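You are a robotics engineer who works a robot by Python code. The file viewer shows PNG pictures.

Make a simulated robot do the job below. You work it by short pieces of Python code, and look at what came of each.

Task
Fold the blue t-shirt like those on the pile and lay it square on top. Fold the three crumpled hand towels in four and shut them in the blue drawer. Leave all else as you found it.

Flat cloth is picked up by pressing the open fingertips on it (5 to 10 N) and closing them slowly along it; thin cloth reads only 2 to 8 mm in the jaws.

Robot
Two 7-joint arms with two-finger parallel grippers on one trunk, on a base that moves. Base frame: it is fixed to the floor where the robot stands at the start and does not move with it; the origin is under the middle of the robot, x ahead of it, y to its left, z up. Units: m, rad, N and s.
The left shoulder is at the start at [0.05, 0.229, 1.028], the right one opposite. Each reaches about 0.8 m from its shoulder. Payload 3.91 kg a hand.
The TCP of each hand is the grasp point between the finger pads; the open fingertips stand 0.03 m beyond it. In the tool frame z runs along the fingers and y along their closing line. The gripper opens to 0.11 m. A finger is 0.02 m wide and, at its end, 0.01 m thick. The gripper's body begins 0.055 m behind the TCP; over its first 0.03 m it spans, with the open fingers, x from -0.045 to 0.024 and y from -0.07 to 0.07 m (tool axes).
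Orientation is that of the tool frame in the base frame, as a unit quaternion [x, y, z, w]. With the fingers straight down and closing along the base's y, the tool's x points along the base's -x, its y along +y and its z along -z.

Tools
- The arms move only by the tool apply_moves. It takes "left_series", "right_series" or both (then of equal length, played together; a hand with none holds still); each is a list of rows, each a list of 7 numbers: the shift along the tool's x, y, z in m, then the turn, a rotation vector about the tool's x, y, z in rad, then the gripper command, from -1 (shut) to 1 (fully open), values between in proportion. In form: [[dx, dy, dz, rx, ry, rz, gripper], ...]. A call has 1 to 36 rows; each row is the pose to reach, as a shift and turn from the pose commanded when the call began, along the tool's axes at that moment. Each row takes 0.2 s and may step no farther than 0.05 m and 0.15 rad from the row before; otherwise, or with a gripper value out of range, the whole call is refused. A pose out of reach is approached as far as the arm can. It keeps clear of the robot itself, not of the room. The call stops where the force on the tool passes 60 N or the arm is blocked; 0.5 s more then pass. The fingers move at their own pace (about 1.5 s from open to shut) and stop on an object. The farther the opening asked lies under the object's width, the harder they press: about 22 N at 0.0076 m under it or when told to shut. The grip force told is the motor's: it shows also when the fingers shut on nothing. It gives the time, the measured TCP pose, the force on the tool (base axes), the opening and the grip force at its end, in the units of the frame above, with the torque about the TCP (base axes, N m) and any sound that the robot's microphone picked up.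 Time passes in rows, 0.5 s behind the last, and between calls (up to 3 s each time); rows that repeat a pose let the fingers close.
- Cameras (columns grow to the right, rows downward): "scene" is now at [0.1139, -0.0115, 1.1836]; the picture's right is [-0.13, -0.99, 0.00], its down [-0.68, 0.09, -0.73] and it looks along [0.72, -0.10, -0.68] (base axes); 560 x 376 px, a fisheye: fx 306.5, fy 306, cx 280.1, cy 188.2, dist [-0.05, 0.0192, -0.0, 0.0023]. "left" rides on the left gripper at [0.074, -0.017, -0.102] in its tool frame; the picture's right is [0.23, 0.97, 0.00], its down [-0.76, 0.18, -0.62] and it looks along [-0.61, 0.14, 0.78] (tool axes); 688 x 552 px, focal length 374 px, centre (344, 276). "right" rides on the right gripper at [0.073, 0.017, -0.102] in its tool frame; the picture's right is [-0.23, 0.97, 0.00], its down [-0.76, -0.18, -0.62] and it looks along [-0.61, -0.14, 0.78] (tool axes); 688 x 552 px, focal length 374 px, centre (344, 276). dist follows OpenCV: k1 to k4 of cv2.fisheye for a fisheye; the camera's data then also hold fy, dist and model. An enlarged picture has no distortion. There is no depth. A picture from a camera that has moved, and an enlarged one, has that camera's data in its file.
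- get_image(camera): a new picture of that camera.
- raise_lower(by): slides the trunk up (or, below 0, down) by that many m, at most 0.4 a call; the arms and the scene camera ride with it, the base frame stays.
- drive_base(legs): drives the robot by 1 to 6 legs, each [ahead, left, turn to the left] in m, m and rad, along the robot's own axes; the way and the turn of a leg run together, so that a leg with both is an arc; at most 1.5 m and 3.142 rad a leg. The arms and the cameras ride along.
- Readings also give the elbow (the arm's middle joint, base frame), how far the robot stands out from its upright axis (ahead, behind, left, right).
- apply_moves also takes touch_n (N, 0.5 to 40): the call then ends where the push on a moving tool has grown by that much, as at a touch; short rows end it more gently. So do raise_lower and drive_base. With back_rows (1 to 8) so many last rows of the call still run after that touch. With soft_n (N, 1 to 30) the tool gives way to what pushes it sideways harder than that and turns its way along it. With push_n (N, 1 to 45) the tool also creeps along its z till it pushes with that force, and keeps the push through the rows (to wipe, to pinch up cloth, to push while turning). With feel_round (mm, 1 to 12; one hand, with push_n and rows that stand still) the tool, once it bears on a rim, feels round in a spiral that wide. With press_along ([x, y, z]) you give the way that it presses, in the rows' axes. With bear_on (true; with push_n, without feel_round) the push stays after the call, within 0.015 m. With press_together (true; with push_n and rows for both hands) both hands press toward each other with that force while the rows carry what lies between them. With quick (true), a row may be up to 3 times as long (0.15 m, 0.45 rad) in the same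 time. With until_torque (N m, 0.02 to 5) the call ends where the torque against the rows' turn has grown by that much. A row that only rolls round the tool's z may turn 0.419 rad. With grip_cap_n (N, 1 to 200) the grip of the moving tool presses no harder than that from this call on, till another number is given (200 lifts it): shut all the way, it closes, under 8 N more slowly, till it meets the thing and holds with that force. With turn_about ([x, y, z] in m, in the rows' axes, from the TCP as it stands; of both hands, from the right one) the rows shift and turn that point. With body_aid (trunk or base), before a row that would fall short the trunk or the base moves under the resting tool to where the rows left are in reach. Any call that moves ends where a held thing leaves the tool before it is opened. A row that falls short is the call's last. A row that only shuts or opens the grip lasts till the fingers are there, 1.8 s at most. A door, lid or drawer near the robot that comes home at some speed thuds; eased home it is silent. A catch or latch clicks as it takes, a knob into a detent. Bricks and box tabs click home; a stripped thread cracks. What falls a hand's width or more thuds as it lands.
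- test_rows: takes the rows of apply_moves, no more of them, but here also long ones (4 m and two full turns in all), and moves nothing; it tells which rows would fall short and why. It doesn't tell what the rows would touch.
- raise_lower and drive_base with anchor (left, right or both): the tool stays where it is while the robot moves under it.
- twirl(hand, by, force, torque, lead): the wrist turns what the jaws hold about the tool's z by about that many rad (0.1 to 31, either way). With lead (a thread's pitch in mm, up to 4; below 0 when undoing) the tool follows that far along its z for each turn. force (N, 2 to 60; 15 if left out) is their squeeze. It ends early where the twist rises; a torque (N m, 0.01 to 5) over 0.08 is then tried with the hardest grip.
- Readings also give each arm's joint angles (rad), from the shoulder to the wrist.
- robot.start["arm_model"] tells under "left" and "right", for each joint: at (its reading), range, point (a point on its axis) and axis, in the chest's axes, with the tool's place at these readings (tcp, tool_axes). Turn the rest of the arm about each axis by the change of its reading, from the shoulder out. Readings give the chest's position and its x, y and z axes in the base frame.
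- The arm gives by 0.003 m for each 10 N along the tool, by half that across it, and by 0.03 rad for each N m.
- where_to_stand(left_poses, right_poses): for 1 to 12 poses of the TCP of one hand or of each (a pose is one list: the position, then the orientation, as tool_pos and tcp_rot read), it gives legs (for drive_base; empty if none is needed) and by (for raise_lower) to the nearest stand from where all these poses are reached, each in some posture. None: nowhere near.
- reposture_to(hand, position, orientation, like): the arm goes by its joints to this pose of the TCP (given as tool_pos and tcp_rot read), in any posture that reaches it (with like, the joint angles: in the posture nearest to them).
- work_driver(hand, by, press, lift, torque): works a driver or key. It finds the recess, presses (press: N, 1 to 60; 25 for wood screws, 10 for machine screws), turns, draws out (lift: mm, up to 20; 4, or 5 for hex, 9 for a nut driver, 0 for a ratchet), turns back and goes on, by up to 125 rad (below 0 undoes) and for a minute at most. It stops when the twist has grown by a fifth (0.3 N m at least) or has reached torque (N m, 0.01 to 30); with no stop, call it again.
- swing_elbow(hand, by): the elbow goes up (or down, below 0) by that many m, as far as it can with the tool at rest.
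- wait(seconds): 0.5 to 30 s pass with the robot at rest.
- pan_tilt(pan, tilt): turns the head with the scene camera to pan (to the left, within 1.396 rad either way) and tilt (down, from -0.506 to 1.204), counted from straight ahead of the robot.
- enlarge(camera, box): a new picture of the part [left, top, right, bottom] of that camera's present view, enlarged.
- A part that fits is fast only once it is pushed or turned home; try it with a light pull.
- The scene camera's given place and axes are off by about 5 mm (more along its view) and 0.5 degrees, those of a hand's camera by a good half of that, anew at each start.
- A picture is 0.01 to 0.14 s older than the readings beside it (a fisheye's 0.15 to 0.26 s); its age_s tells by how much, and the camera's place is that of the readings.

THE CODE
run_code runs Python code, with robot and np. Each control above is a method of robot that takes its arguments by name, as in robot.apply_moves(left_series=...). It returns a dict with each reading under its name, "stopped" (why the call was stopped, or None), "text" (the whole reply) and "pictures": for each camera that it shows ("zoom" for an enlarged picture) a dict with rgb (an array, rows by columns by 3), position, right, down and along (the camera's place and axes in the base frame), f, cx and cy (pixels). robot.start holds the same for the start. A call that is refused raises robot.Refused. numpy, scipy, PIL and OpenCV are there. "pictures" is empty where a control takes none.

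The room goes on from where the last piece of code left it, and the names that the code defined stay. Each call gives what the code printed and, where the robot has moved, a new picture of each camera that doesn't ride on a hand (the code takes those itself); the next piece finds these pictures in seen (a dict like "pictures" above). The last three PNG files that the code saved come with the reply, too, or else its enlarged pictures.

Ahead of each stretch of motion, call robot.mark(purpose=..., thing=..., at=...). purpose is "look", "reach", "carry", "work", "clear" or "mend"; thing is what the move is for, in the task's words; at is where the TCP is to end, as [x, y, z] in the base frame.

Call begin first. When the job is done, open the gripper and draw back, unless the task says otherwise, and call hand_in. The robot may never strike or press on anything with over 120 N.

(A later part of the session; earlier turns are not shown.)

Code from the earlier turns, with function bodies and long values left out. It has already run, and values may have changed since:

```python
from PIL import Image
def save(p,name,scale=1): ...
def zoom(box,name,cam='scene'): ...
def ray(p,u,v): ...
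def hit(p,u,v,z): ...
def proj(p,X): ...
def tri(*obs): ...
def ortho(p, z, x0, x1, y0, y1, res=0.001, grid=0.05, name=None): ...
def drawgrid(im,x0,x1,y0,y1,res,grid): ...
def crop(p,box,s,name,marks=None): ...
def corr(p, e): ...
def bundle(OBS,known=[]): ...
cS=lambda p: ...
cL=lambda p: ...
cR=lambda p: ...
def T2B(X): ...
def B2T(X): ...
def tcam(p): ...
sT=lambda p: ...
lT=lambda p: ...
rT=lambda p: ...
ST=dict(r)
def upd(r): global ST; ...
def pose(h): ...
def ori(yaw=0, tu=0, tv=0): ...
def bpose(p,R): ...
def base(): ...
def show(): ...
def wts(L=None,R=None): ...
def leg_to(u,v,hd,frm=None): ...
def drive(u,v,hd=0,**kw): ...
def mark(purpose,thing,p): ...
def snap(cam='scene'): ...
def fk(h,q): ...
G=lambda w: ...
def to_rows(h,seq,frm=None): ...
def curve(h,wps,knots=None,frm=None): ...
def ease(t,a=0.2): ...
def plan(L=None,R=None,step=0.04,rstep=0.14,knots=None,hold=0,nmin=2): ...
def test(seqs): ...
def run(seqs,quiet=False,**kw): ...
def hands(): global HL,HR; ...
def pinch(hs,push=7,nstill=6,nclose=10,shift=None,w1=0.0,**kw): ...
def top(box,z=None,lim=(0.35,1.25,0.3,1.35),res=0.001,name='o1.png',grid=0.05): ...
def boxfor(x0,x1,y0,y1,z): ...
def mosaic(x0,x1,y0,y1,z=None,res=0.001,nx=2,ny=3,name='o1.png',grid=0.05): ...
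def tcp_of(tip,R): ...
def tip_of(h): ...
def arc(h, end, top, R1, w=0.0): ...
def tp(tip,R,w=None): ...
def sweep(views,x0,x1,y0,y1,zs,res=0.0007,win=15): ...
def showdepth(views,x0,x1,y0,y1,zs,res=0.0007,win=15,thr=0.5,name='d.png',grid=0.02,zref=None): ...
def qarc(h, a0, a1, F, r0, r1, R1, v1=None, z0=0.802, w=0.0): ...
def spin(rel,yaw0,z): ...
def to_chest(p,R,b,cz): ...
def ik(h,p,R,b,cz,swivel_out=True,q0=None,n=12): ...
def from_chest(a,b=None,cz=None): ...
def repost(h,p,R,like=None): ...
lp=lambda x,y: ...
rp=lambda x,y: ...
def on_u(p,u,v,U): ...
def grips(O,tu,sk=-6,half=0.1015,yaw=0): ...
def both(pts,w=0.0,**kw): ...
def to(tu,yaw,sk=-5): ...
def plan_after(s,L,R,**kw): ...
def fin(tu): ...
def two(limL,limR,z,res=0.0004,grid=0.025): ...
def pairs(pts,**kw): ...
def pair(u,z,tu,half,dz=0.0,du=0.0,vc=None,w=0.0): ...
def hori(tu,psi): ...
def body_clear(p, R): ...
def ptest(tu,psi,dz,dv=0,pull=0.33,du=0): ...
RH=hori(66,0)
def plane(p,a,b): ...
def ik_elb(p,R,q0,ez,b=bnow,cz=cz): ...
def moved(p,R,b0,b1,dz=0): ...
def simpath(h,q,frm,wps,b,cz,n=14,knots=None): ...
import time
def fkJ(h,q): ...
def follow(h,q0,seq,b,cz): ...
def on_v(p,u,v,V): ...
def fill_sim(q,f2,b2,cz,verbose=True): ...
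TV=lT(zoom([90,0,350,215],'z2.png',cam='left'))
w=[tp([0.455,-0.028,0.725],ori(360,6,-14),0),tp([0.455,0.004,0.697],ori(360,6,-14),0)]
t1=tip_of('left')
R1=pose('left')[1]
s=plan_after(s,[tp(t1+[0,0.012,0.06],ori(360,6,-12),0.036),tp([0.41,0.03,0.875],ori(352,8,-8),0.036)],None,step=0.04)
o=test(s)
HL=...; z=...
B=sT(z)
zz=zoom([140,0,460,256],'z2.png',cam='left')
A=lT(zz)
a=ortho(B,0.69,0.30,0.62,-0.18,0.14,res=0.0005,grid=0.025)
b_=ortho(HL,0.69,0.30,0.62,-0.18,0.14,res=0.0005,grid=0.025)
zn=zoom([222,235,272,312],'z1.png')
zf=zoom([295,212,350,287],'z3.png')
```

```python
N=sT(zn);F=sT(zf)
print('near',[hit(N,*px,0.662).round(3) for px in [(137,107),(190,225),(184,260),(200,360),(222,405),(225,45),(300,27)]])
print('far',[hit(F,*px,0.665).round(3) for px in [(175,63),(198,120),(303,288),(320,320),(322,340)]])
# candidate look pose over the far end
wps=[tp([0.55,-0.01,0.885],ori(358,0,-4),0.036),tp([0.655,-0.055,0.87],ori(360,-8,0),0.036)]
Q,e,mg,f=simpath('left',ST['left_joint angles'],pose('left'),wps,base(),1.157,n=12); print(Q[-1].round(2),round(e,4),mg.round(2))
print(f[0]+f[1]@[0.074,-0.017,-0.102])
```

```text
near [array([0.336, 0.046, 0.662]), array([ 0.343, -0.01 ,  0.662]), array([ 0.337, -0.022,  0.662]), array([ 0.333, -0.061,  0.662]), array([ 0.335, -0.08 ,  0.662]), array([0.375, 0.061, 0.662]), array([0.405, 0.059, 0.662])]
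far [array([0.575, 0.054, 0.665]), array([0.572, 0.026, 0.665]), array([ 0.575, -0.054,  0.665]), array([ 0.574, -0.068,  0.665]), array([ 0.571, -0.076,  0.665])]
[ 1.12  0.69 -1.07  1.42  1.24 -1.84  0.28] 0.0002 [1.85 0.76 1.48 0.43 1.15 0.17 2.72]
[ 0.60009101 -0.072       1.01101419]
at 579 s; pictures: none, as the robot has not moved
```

```python
mark('look','teal hand towel',[0.659,-0.055,0.90])
s=plan(L=wps,step=0.045)
o=test(s)
if 'every row is in reach' in o['text']:
    r=run(s)
    HL=snap('left'); save(HL,'hl.png')
    zt=lT(zoom([180,0,560,200],'z1.png',cam='left'))
    a=ortho(HL,0.667,0.48,0.62,-0.18,0.14,res=0.0003,grid=0.025,name='o1.png')
```

```text
test: 8 rows; every row is in reach
t 580.8 stopped None base [ 0.272 -0.477  0.348] chest z 1.1577 out [0.59, 0.3, 0.49, 0.6]
left [ 0.6588 -0.0553  0.901 ] z [-0.14 -0.   -0.99] y [ 0.  1. -0.] F [-0.7  0.3 -0.4] w 0.0364 g 0.1 elb [0.392 0.005 1.059] q [ 1.13  0.69 -1.08  1.41  1.24 -1.83  0.27]
right [ 0.7676 -0.7658  1.0615] z [ 0.16  0.06 -0.98] y [-0.92 -0.34 -0.17] F [ 0.1  0.4 -0.1] w 0.0384 g 0.2 elb [ 0.517 -0.963  1.162] q [ 2.27  1.58 -1.96  1.99  1.62 -1.7  -1.16]
  > left joints allow a turn about the tool's z of: [3.316, -2.793]
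z1.png (552, 688, 3) {'position': array([ 0.5627, -0.2214,  1.0129]), 'right': array([0.0275, 0.9991, 0.0298]), 'down': array([ 0.8585, -0.0389,  0.5114]), 'along': array([ 0.5121,  0.0115, -0.8589]), 'f': 678.1, 'cx': 296.9, 'cy': 499.7, 'age_s': 0.083}
at 581 s; pictures: scene, hl.png, z1.png, o1.png
```

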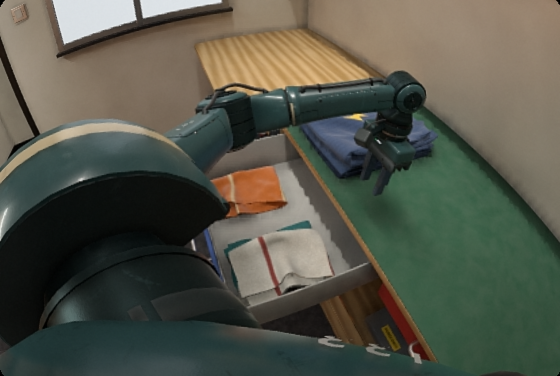

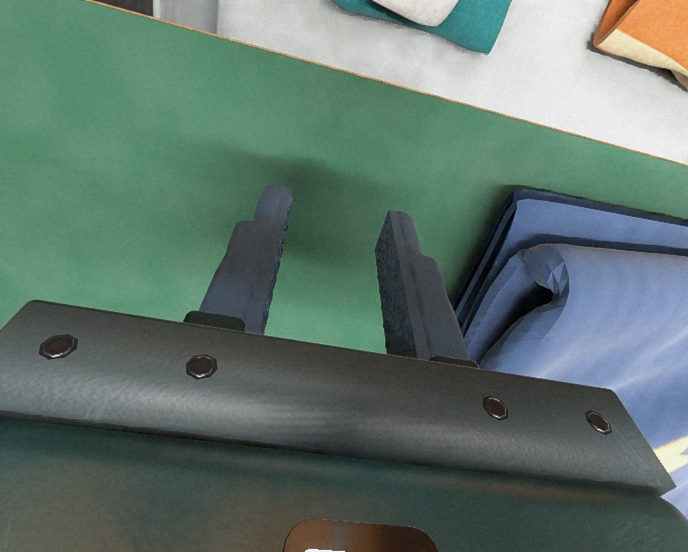

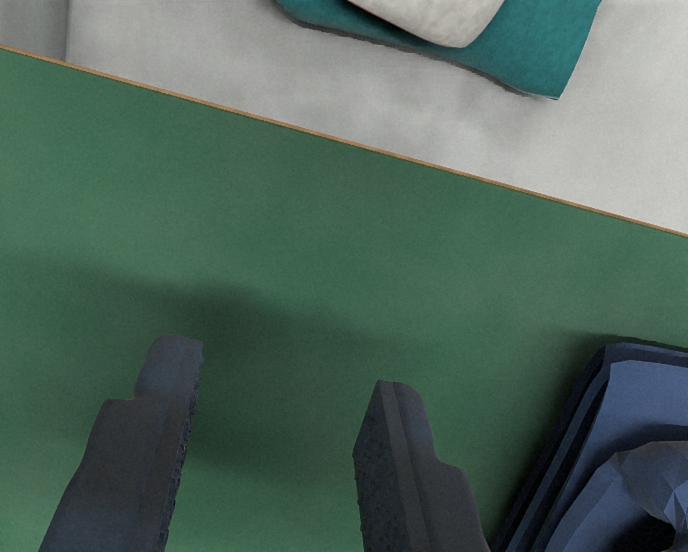

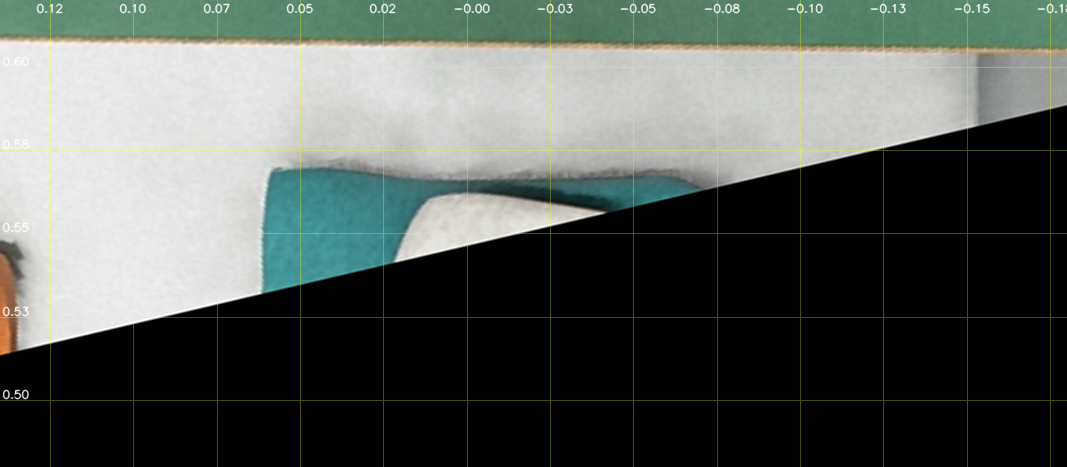

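```python
b0=base(); b3=np.array([0.10,-0.42,0.55]); f0=moved(*pose('left'),b0,b3); q0=np.array(ST['left_joint angles']); print(f0[0])
PO=np.array([0.2548,0.0556,0.7143])   # TCP when it let go of the bar
PP=PO-0.045*RH[:,2]
def low_ok(path):
    # fingers and body stay over the drawer's front (top 0.768) while they are above the drawer
    for p,R,_ in path:
        for loc in ([0,0.03,0.03],[0,-0.03,0.03],[0,0.07,-0.055],[0,-0.07,-0.055],[0.024,-0.07,-0.055],[-0.045,-0.07,-0.055],[0.1,-0.03,-0.1]):
            x=p+R@loc
            if x[0]>0.29 and x[2]<0.785: return False
    return True
rng=np.random.default_rng(5);res=[];t0=time.time()
while time.time()-t0<40:
    x=rng.uniform([0.36,0.0,0.86,25,280,0.26,0.02,0.83,50,265],[0.50,0.14,0.92,65,335,0.36,0.12,0.87,75,290])
    wps=[(x[0:3],ori(x[4],x[3]),0.036),(x[5:8],ori(x[9],x[8]),0.036),(PP+[0,0,0.085],RH,0.036)]
    c=curve('left',wps,frm=f0)
    if not low_ok([c(i/20) for i in range(21)]): continue
    Q,e,mg,f=simpath('left',q0,f0,wps,b3,1.157,n=18)
    if e>0.002: continue
    Q1,e1,mg1,f1=simpath('left',Q[-1],(f[0]-[0,0,0.085],f[1]),[(PO,RH,0),(PO+[0.35,0,0],RH,0)],b3,1.072,n=12)
    if e1>0.002: continue
    trav=np.abs(np.diff(np.vstack([q0,Q,Q1]),axis=0)).sum()
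    res.append((trav+50*max(0,0.2-min(mg.min(),mg1.min()))+3*np.abs(np.diff(Q,axis=0)).max(),x,Q[-1],Q1[-1],mg,mg1,max(Q[:,1].max(),Q1[:,1].max())))
res.sort(key=lambda r:r[0]);print(len(res))
for r_ in res[:4]: print(round(r_[0],2),[float(v) for v in r_[1].round(3)],'\n    ',r_[2].round(2),r_[3].round(2),'\n    ',r_[4].round(2),r_[5].round(2),round(r_[6],2))
```

```text
[0.39458372 0.0707478  0.901     ]
1478
14.73 [0.447, 0.101, 0.861, 52.029, 330.06, 0.274, 0.098, 0.861, 52.085, 280.372] 
     [ 0.41  1.58 -1.47  1.99  1.29  0.52 -1.79] [ 0.99  0.49 -1.46  0.98  2.27 -0.01 -2.62] 
     [1.56 0.96 1.1  0.49 1.55 0.19 1.21] [1.57 0.89 0.98 0.54 0.54 1.5  0.38] 1.61
14.73 [0.422, 0.107, 0.882, 52.244, 297.687, 0.273, 0.098, 0.831, 55.721, 285.232] 
     [ 0.37  1.58 -1.43  1.99  1.29  0.52 -1.79] [ 0.99  0.49 -1.46  0.98  2.3  -0.01 -2.64] 
     [1.52 0.99 1.14 0.52 1.58 0.19 1.21] [1.53 0.89 0.99 0.54 0.53 1.5  0.36] 1.58
14.74 [0.493, 0.091, 0.906, 56.219, 324.41, 0.319, 0.11, 0.868, 62.705, 270.674] 
     [ 0.47  1.58 -1.52  1.99  1.29  0.52 -1.79] [ 0.99  0.49 -1.46  0.98  2.24 -0.01 -2.59] 
     [1.62 0.99 1.04 0.52 1.58 0.19 1.21] [1.62 0.89 0.97 0.54 0.56 1.5  0.41] 1.58
14.74 [0.473, 0.074, 0.861, 44.337, 331.934, 0.33, 0.108, 0.85, 55.494, 268.444] 
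     [ 0.45  1.58 -1.5   1.99  1.29  0.52 -1.79] [ 0.99  0.49 -1.46  0.98  2.26 -0.01 -2.6 ] 
     [1.6  0.99 1.06 0.52 1.55 0.2  1.21] [1.6  0.89 0.97 0.54 0.56 1.5  0.4 ] 1.58
at 581 s; pictures: none, as the robot has not moved
```

```python
rr=[r_ for r_ in res if r_[6]<1.4]; print(len(rr))
for r_ in rr[:4]: print(round(r_[0],2),[float(v) for v in r_[1].round(3)],'\n    ',r_[2].round(2),r_[3].round(2),'\n    ',r_[4].round(2),r_[5].round(2),round(r_[6],2))
# a stand a little farther back and left, with a lower trunk
for b4,cz in [((0.04,-0.36,0.5),1.03),((0.02,-0.30,0.4),1.03),((0.03,-0.33,0.55),1.05)]:
    b4=np.array(b4); f0=moved(*pose('left'),b0,b4); dz=1.157-cz
    wps=[(np.array([0.30,0.09,0.875]),ori(310,45),0.036),(PP+[0,0,dz],RH,0.036)]
    Q,e,mg,f=simpath('left',q0,f0,wps,b4,1.157,n=18)
    Q1,e1,mg1,f1=simpath('left',Q[-1],(f[0]-[0,0,dz],f[1]),[(PO,RH,0),(PO+[0.35,0,0],RH,0)],b4,cz,n=12)
    c=curve('left',wps,frm=f0)
    print(b4,cz,f0[0].round(3),low_ok([c(i/20) for i in range(21)]),'\n   ',Q[-1].round(2),round(e,4),mg.round(2),'\n   ',Q1[-1].round(2),round(e1,4),mg1.round(2),Q[:,1].max().round(2))
```

```text
831
16.15 [0.46, 0.051, 0.902, 63.175, 332.042, 0.355, 0.072, 0.861, 73.755, 281.691] 
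     [-0.91  1.11  0.17  1.99 -0.11  0.21 -0.64] [ 1.    0.49 -1.48  0.98  0.16  0.   -0.5 ] 
     [0.24 1.1  1.48 0.52 1.63 0.19 2.36] [0.31 0.89 1.09 0.54 2.7  1.81 2.36] 1.18
16.17 [0.443, 0.11, 0.864, 52.625, 329.8, 0.347, 0.046, 0.855, 72.43, 274.362] 
     [-0.92  1.14  0.16  1.99  0.06  0.21 -0.79] [ 1.    0.49 -1.48  0.98  0.32  0.01 -0.66] 
     [0.23 1.1  1.48 0.5  1.63 0.2  2.21] [0.3  0.89 1.09 0.54 2.54 1.81 2.21] 1.16
16.37 [0.462, 0.068, 0.871, 43.601, 326.255, 0.334, 0.067, 0.833, 70.046, 278.922] 
     [-0.92  1.14  0.17  1.99  0.01  0.21 -0.75] [ 1.    0.49 -1.48  0.98  0.28  0.   -0.62] 
     [0.23 1.09 1.48 0.52 1.63 0.19 2.25] [0.3  0.89 1.09 0.54 2.58 1.81 2.25] 1.18
16.37 [0.471, 0.068, 0.9, 62.601, 327.795, 0.327, 0.058, 0.838, 67.49, 275.244] 
     [-0.92  1.12  0.17  1.99 -0.05  0.21 -0.7 ] [ 1.    0.49 -1.48  0.98  0.22  0.   -0.56] 
     [0.24 1.1  1.48 0.52 1.63 0.19 2.31] [0.3  0.89 1.09 0.54 2.64 1.81 2.31] 1.2
[ 0.04 -0.36  0.5 ] 1.03 [0.359 0.115 0.901] True 
    [ 0.08  1.57 -1.06  2.25 -1.22 -0.48  0.72] 0.0005 [1.24 1.   1.45 0.26 1.62 0.19 2.28] 
    [ 1.13  0.42 -1.58  1.04  0.08 -0.17 -0.28] 0.0004 [1.25 0.82 0.98 0.28 1.68 1.55 2.32] 1.57
[ 0.02 -0.3   0.4 ] 1.03 [0.385 0.141 0.901] True 
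    [ 0.19  1.51 -1.3   2.39 -1.04 -0.72  0.45] 0.0004 [1.34 1.05 1.26 0.11 1.62 0.19 2.55] 
    [ 1.02  0.46 -1.44  1.19  0.03 -0.36 -0.32] 0.0005 [1.35 0.86 1.13 0.14 1.85 1.3  2.58] 1.51
[ 0.03 -0.33  0.55] 1.05 [0.325 0.161 0.901] True 
    [-0.05  1.36 -0.88  2.23 -0.95 -0.4   0.32] 0.0005 [1.1  1.1  1.43 0.26 1.62 0.19 2.68] 
    [ 1.07  0.24 -1.52  0.89  0.09 -0.15 -0.38] 0.0004 [1.13 0.64 1.04 0.3  1.95 1.6  2.62] 1.36
at 581 s; pictures: none, as the robot has not moved
```

```python
x=rr[1][1]
mark('reach','blue drawer',PP)
drive(0.10,-0.42,0.55)
HLd=snap('left'); save(HLd,'hl0.png')
wps=[(x[0:3],ori(x[4],x[3]),0.036),(x[5:8],ori(x[9],x[8]),0.036),(PP+[0,0,0.085],RH,0.036)]
Q,e,mg,f=simpath('left',ST['left_joint angles'],pose('left'),wps,base(),1.157,n=18); print(Q[-1].round(2),round(e,4),mg.round(2),Q[:,1].max().round(2))
s=plan(L=wps,step=0.04)
o=test(s)
if 'every row is in reach' in o['text'] and Q[:,1].max()<1.4:
    r=run(s)
    upd(robot.raise_lower(by=-0.085)); show()
    HL=snap('left'); save(HL,'hl.png')
    z=zoom([290,110,510,335],'z1.png')
```

```text
t 582.8 stopped None base [ 0.099 -0.42   0.548] chest z 1.1578 out [0.59, 0.3, 0.49, 0.6]
left [0.3939 0.0732 0.9005] z [-0.13 -0.03 -0.99] y [-0.2   0.98 -0.  ] F [-0.8  0.3 -0.5] w 0.0364 g 0.0 elb [0.12  0.079 1.059] q [ 1.13  0.69 -1.08  1.41  1.24 -1.83  0.27]
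right [ 0.6413 -0.602   1.0616] z [ 0.15  0.09 -0.98] y [-0.84 -0.52 -0.17] F [ 0.2  0.5 -0.1] w 0.0384 g 0.1 elb [ 0.435 -0.845  1.162] q [ 2.27  1.58 -1.96  1.98  1.62 -1.7  -1.17]
[-0.92  1.14  0.16  1.99  0.05  0.21 -0.79] 0.0004 [0.23 1.11 1.48 0.5  1.63 0.2  2.22] 1.16
test: 25 rows; every row is in reach
t 588.3 stopped None base [ 0.098 -0.42   0.548] chest z 1.1578 out [0.42, 0.3, 0.58, 0.6]
left [0.2134 0.0552 0.818 ] z [ 0.91  0.   -0.41] y [0.41 0.   0.91] F [-0.9 -2.7 -0.4] w 0.0364 g 0.1 elb [-2.020e-01 -1.000e-03  1.065e+00] q [-0.91  1.14  0.15  2.    0.07  0.2  -0.81]
right [ 0.641  -0.602   1.0615] z [ 0.15  0.09 -0.98] y [-0.84 -0.52 -0.17] F [ 0.4  0.2 -0.3] w 0.0384 g 0.0 elb [ 0.434 -0.845  1.162] q [ 2.27  1.58 -1.96  1.98  1.62 -1.7  -1.16]
  > left joints allow a turn about the tool's z of: [3.316, -4.887]
t 589.9 stopped None base [ 0.098 -0.42   0.548] chest z 1.073 out [0.42, 0.3, 0.58, 0.6]
left [0.2133 0.0554 0.7333] z [ 0.91 -0.   -0.41] y [0.41 0.   0.91] F [-0.9 -2.7 -0.4] w 0.0364 g 0.0 elb [-0.202 -0.002  0.98 ] q [-0.91  1.14  0.15  2.    0.04  0.2  -0.78]
right [ 0.6412 -0.6017  0.9772] z [ 0.15  0.09 -0.98] y [-0.84 -0.52 -0.17] F [ 0.4  0.  -0.5] w 0.0384 g 0.1 elb [ 0.435 -0.845  1.078] q [ 2.25  1.58 -1.94  1.98  1.62 -1.7  -1.17]
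z1.png (560, 560, 3) {'position': array([ 0.0499, -0.3459,  1.2246]), 'right': array([ 9.103e-01, -4.140e-01,  1.000e-04]), 'down': array([-0.2967, -0.6525, -0.6973]), 'along': array([ 0.2887,  0.6347, -0.7168]), 'f': 526.9, 'cx': -17.4, 'cy': 184.8, 'age_s': 0.199}
at 590 s; pictures: scene, hl0.png, hl.png, z1.png
```

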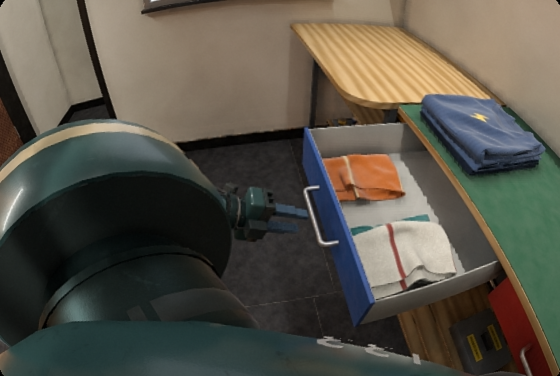

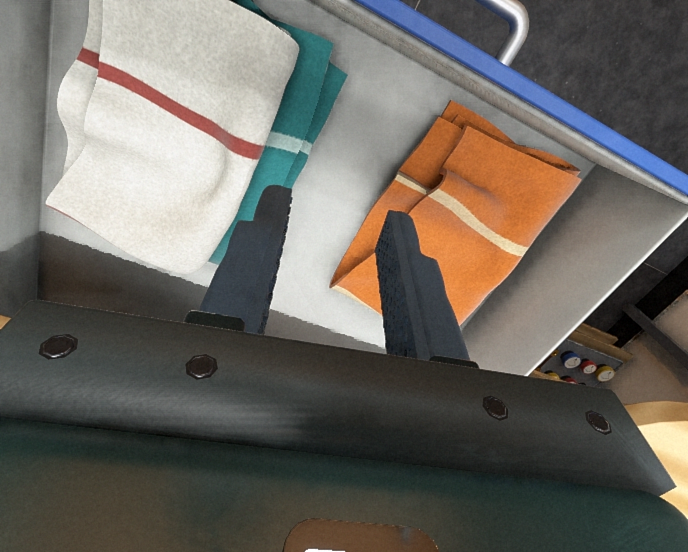

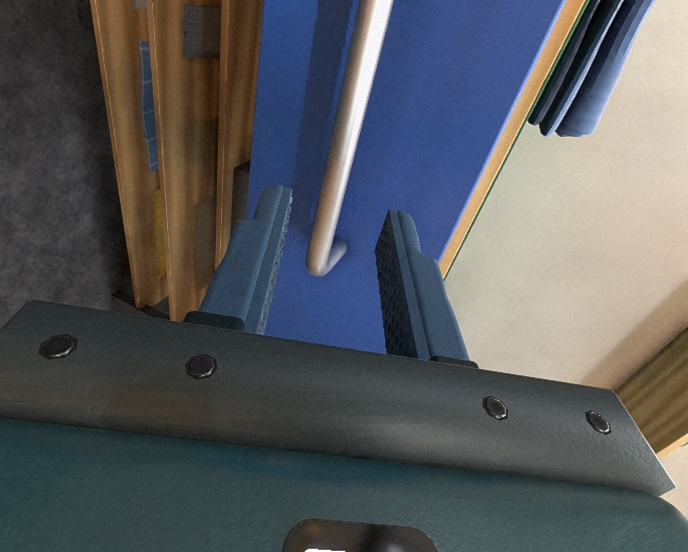

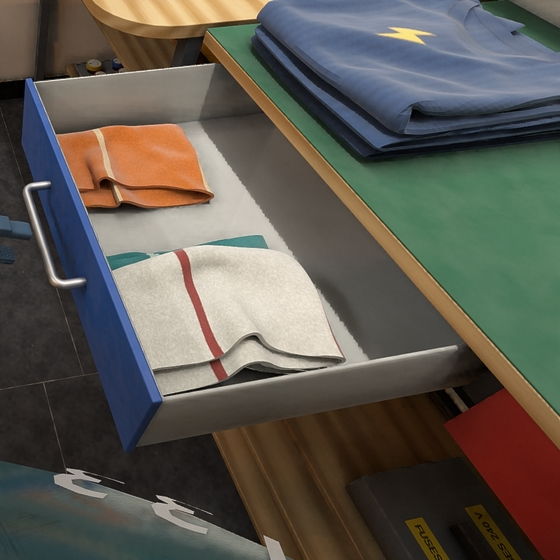

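```python
C=sT(z)
print('white hump',tri((C,253,335),(B,282,274)))
print('white inner hump',tri((C,247,369),(B,278,317)))
print('white spine mid',tri((C,180,249),(B,183,160)))
print('white near open corner',tri((C,152,370),(B,122,362)))
print('white far open corner',tri((C,344,358),(B,416,287)))
a=ortho(HLd,0.67,0.31,0.60,-0.17,0.33,res=0.0005,grid=0.025,name='o1.png')
z2=zoom([345,205,470,310],'z2.png')
```

```text
white hump (array([ 0.4644, -0.094 ,  0.7014]), [0.0001, 0.0001])
white inner hump (array([ 0.4532, -0.1164,  0.6786]), [0.0032, 0.0032])
white spine mid (array([0.4273, 0.0176, 0.7156]), [0.0016, 0.0016])
white near open corner (array([ 0.3398, -0.1152,  0.7049]), [0.001, 0.001])
white far open corner (array([ 0.5541, -0.131 ,  0.6884]), [0.0012, 0.0012])
z2.png (560, 560, 3) {'position': array([ 0.0499, -0.3459,  1.2246]), 'right': array([ 9.103e-01, -4.140e-01,  1.000e-04]), 'down': array([-0.2967, -0.6525, -0.6973]), 'along': array([ 0.2887,  0.6347, -0.7168]), 'f': 978.5, 'cx': -211.4, 'cy': 4.6, 'age_s': 0.199}
at 590 s; pictures: o1.png, z2.png
```

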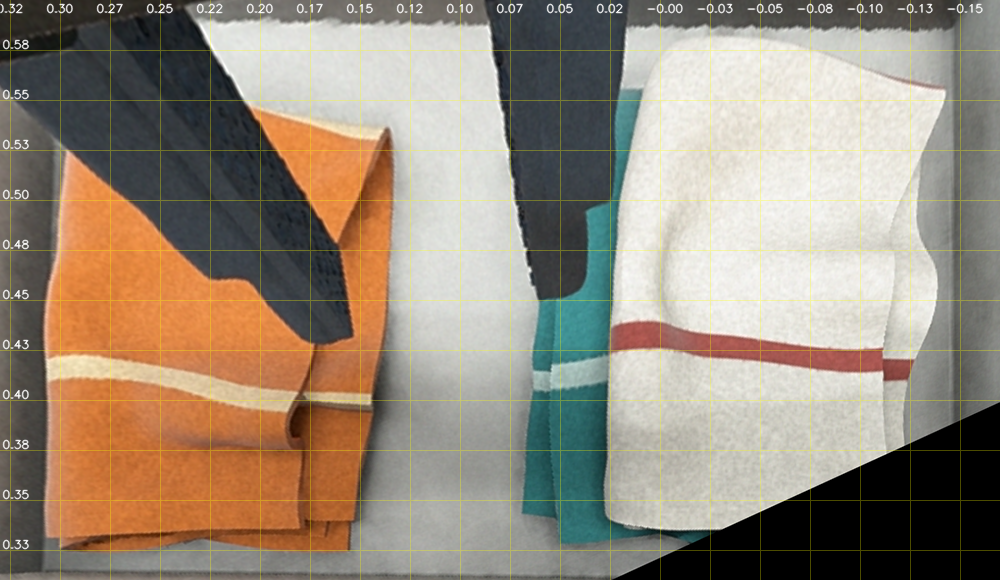

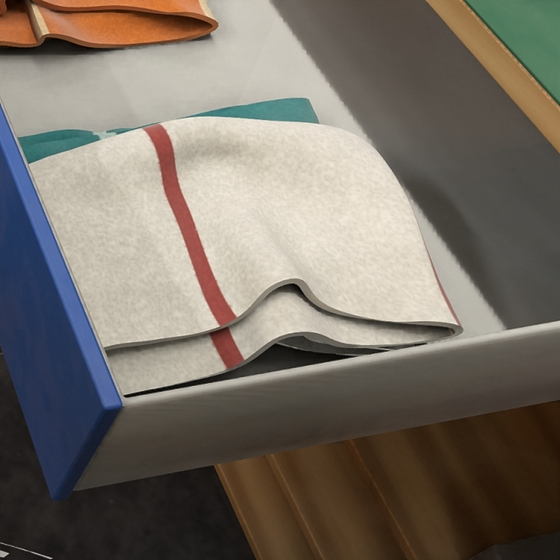

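```python
zb=on_u(HL,343,150,0.2665)[2]; print(zb)
if abs(zb-0.712)<0.006:
    PG=np.array([0.2665,0.055,zb])-0.012*RH[:,2]-[0,0,0.002]
    s=plan(L=[(PG,RH,0.03)],step=0.022); s['left']+=[(PG,RH,0.0)]*2
    o=test(plan_after(s,[(PG+[0.355,0,0],RH,0)],None))
    if 'every row is in reach' in o['text']:
        mark('reach','blue drawer',PG)
        r=run(s)
        if not r['stopped'] and 0.008<r['left_gripper_width']<0.016:
            mark('work','blue drawer',[0.601,0.055,0.714])
            p1,R1=pose('left')
            r=run(plan(L=[(np.array([0.565,p1[1],p1[2]]),R1,0)],step=0.03),soft_n=12)
            HL=snap('left'); save(HL,'hl.png')
```

```text
0.7126
test: 17 rows; every row is in reach
t 591.7 stopped None base [ 0.098 -0.42   0.548] chest z 1.073 out [0.42, 0.3, 0.58, 0.6]
left [0.2553 0.0551 0.7142] z [ 0.91  0.   -0.41] y [0.41 0.   0.91] F [-2.7 -2.9 -0.5] w 0.0118 g 22.3 elb [-0.172  0.013  0.948] q [-0.55  1.13 -0.17  1.92  0.02  0.12 -0.76]
right [ 0.6412 -0.6014  0.9767] z [ 0.15  0.09 -0.98] y [-0.84 -0.52 -0.17] F [ 0.3  0.2 -0.1] w 0.0384 g 0.1 elb [ 0.435 -0.845  1.077] q [ 2.25  1.58 -1.94  1.98  1.62 -1.7  -1.17]
  > left joints allow a turn about the tool's z of: [3.316, -4.887]
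t 594.7 stopped None base [ 0.098 -0.42   0.548] chest z 1.073 out [0.68, 0.3, 0.46, 0.6]
left [0.5603 0.0544 0.7134] z [ 0.91  0.   -0.42] y [ 0.42 -0.    0.91] F [-11.9  -2.5  -0.6] w 0.0118 g 21.6 elb [0.112 0.052 0.914] q [ 0.91  0.62 -1.39  1.2   0.24 -0.07 -0.65]
right [ 0.641  -0.6013  0.9768] z [ 0.15  0.09 -0.98] y [-0.84 -0.52 -0.17] F [ 0.5  0.2 -0.5] w 0.0384 g 0.2 elb [ 0.435 -0.845  1.077] q [ 2.25  1.58 -1.94  1.98  1.62 -1.7  -1.17]
  > left joints allow a turn about the tool's z of: [4.538, -5.934]
at 595 s; pictures: scene, hl.png
```

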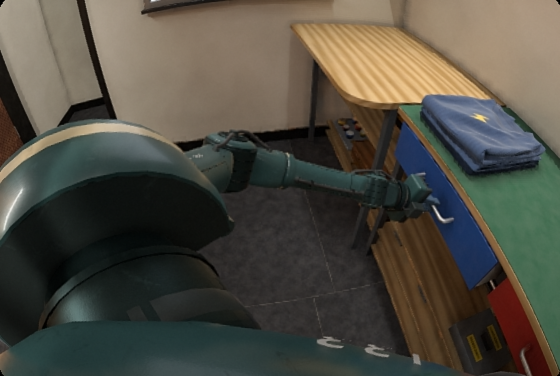

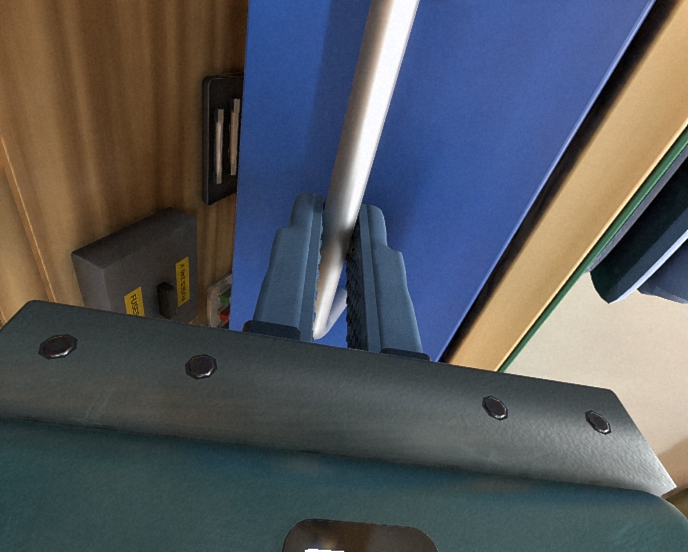

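```python
p1,R1=pose('left')
r=run({'left':[(p1+[0.048*(i+1)/8,0,0],R1,0) for i in range(8)]},touch_n=10)
print(r['text'][:400]); print(r['stopped'])
HL=snap('left'); save(HL,'hl.png')
```

```text
t 597.2 stopped stopped in row 8 (left hand): the force on the tool changed by as much as was asked; the commanded pose now lies on the row's line, as far along as the tool got base [ 0.098 -0.42   0.548] chest z 1.0731 out [0.71, 0.3, 0.42, 0.6]
left [0.6008 0.0546 0.7136] z [ 0.91  0.   -0.42] y [ 0.42 -0.    0.91] F [-3.6 -2.  -0.4] w 0.0118 g 22.2 elb [0.158 0.037 0.924] q [ 1.01  0.49 -1.5   1.    0.28 -0.01 -0.61]
right [ 0.6414 -0.602   0.9765] z [ 0.15  0.09 -0.98] y [-0.84 -0.52 -0.17] F [ 0.3  0.3 -0.2] w 0.0384 g 0.0 elb [ 0.434 -0.845  1.078] q [ 2.25  1.58 -1.94  1.98  1.62 -1.7  -1.17]
  > left joints allow a turn about the tool's z of: [4.538, -5.934]
  > heard: thud
  > stopped in row 8 (left hand): the force on the tool changed by as much as was asked; the commanded pose now lies on the row's line, as far along as the tool got
time_s: 597.2
left_tool_pos: [0.5952, -0.0985, 0.7136]
left_tcp_rot: [0.667, 0.515, 0.331, 0.424]
left_contact_force: [-4.0, -1.0, -0.4]
left_moment: [0.14, -0.2, 0.47]
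left_gripper_width: 0.0118
left_grip_force: 22.2
left_joint angles: [1.009, 0.49, -1.496, 0.995, 0.281, -0.014, -0.607]
left_elbow: [0.1619, -0.0039, 0.924]
right_tool_pos: [0.469, -0.7442, 0.9765]
right_tcp_rot: [0.801, -0.592, 0.
stopped in row 8 (left hand): the force on the tool changed by as much as was asked; the commanded pose now lies on the row's line, as far along as the tool got
at 597 s; pictures: scene, hl.png
```

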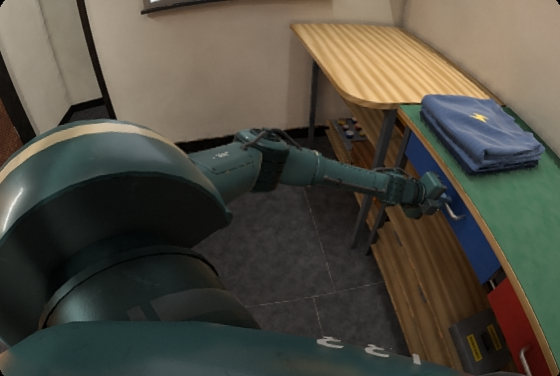

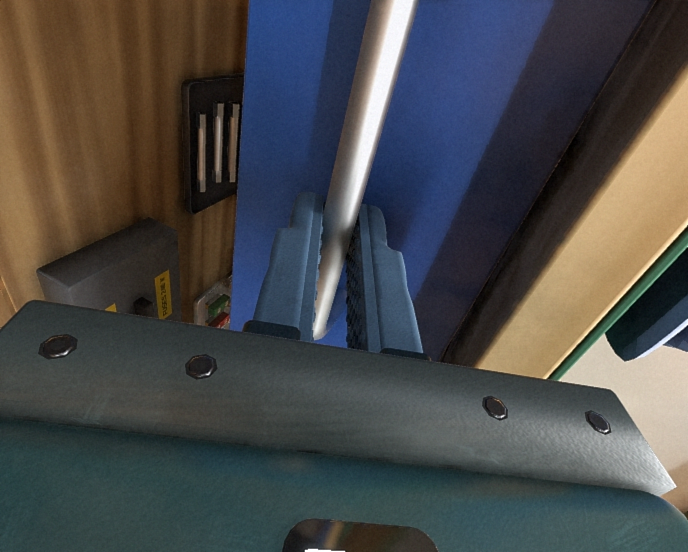

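```python
p1,R1=pose('left')
mark('clear','blue drawer',[0.42,0.055,0.78])
s={'left':[(p1,R1,0.035)]*2}
s=plan_after(s,[(p1-0.05*R1[:,2],R1,0.04),(np.array([0.43,0.055,0.775]),R1,0.06)],None,step=0.035)
o=test(s)
if 'every row is in reach' in o['text']:
    r=run(s)
    hands()
    sc=snap('scene'); Image.fromarray(sc['rgb']).resize((1120,752),Image.BICUBIC).save('sc.png')
    z=zoom([385,70,560,300],'z1.png')
```

```text
test: 9 rows; every row is in reach
t 600.1 stopped None base [ 0.098 -0.42   0.548] chest z 1.0731 out [0.58, 0.3, 0.56, 0.6]
left [0.4302 0.0552 0.7744] z [ 0.91  0.   -0.42] y [ 0.42 -0.    0.91] F [-0.9 -2.8 -0.5] w 0.0587 g 0.1 elb [-0.024  0.087  0.956] q [ 0.72  1.09 -1.23  1.8   0.15 -0.2  -0.56]
right [ 0.6413 -0.602   0.9765] z [ 0.15  0.09 -0.98] y [-0.84 -0.52 -0.17] F [0.1 0.3 0. ] w 0.0384 g 0.0 elb [ 0.434 -0.845  1.077] q [ 2.25  1.58 -1.94  1.98  1.62 -1.7  -1.17]
  > left joints allow a turn about the tool's z of: [4.014, -5.411]
z1.png (560, 560, 3) {'position': array([ 0.0499, -0.3459,  1.2246]), 'right': array([ 0.9103, -0.414 ,  0.    ]), 'down': array([-0.2968, -0.6525, -0.6973]), 'along': array([ 0.2887,  0.6347, -0.7168]), 'f': 455.3, 'cx': -143.6, 'cy': 289.1, 'age_s': 0.216}
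at 600 s; pictures: scene, hands.png, sc.png, z1.png
```

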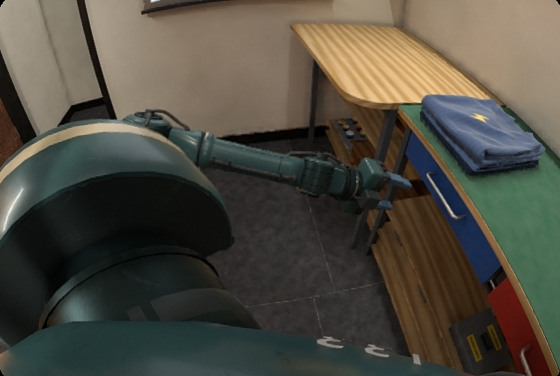

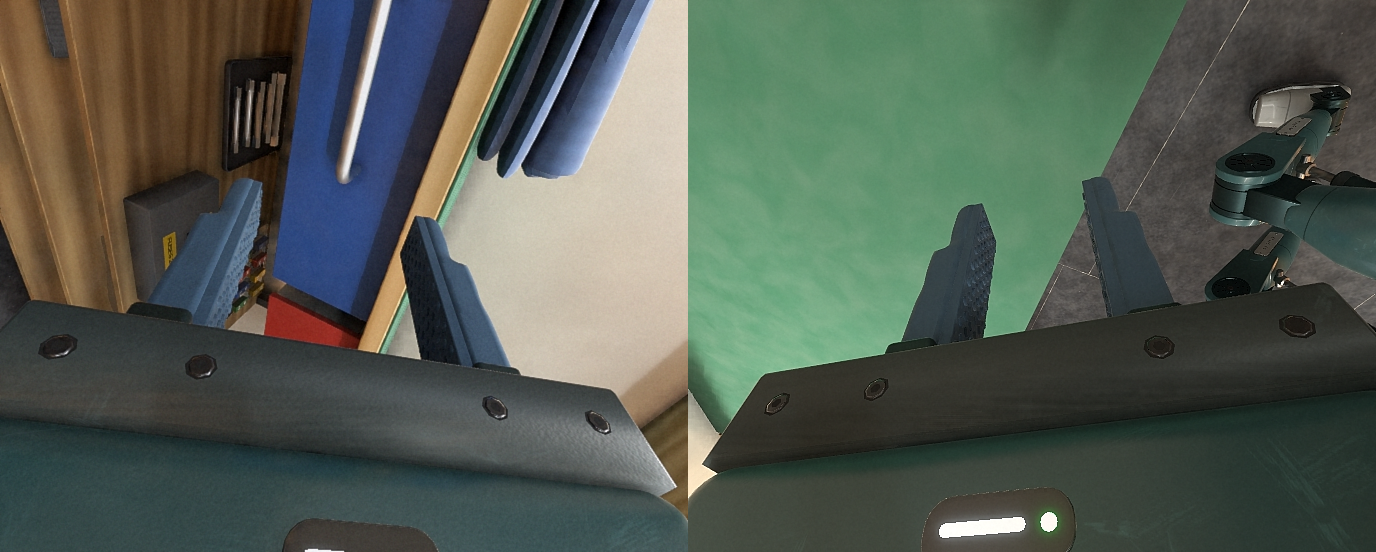

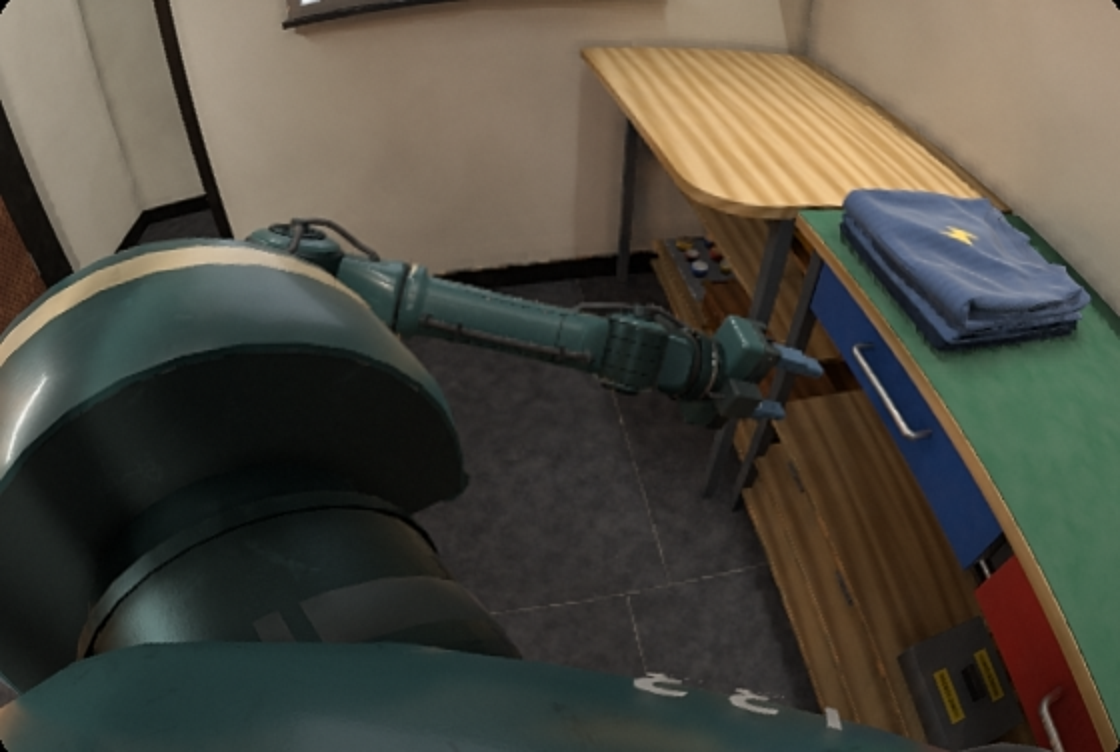

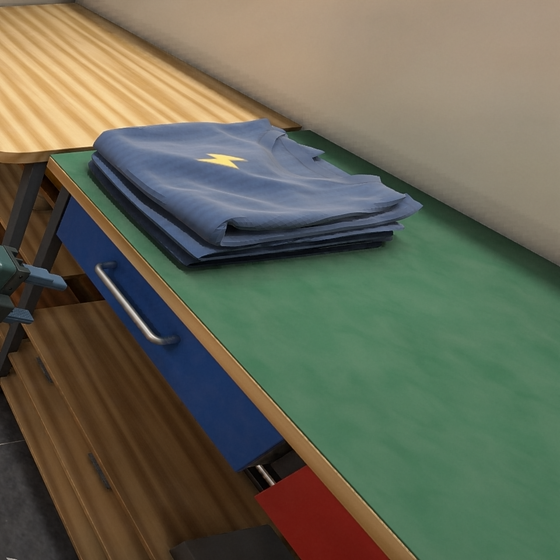

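Request:
hand_in()

```text
Handed in.
```

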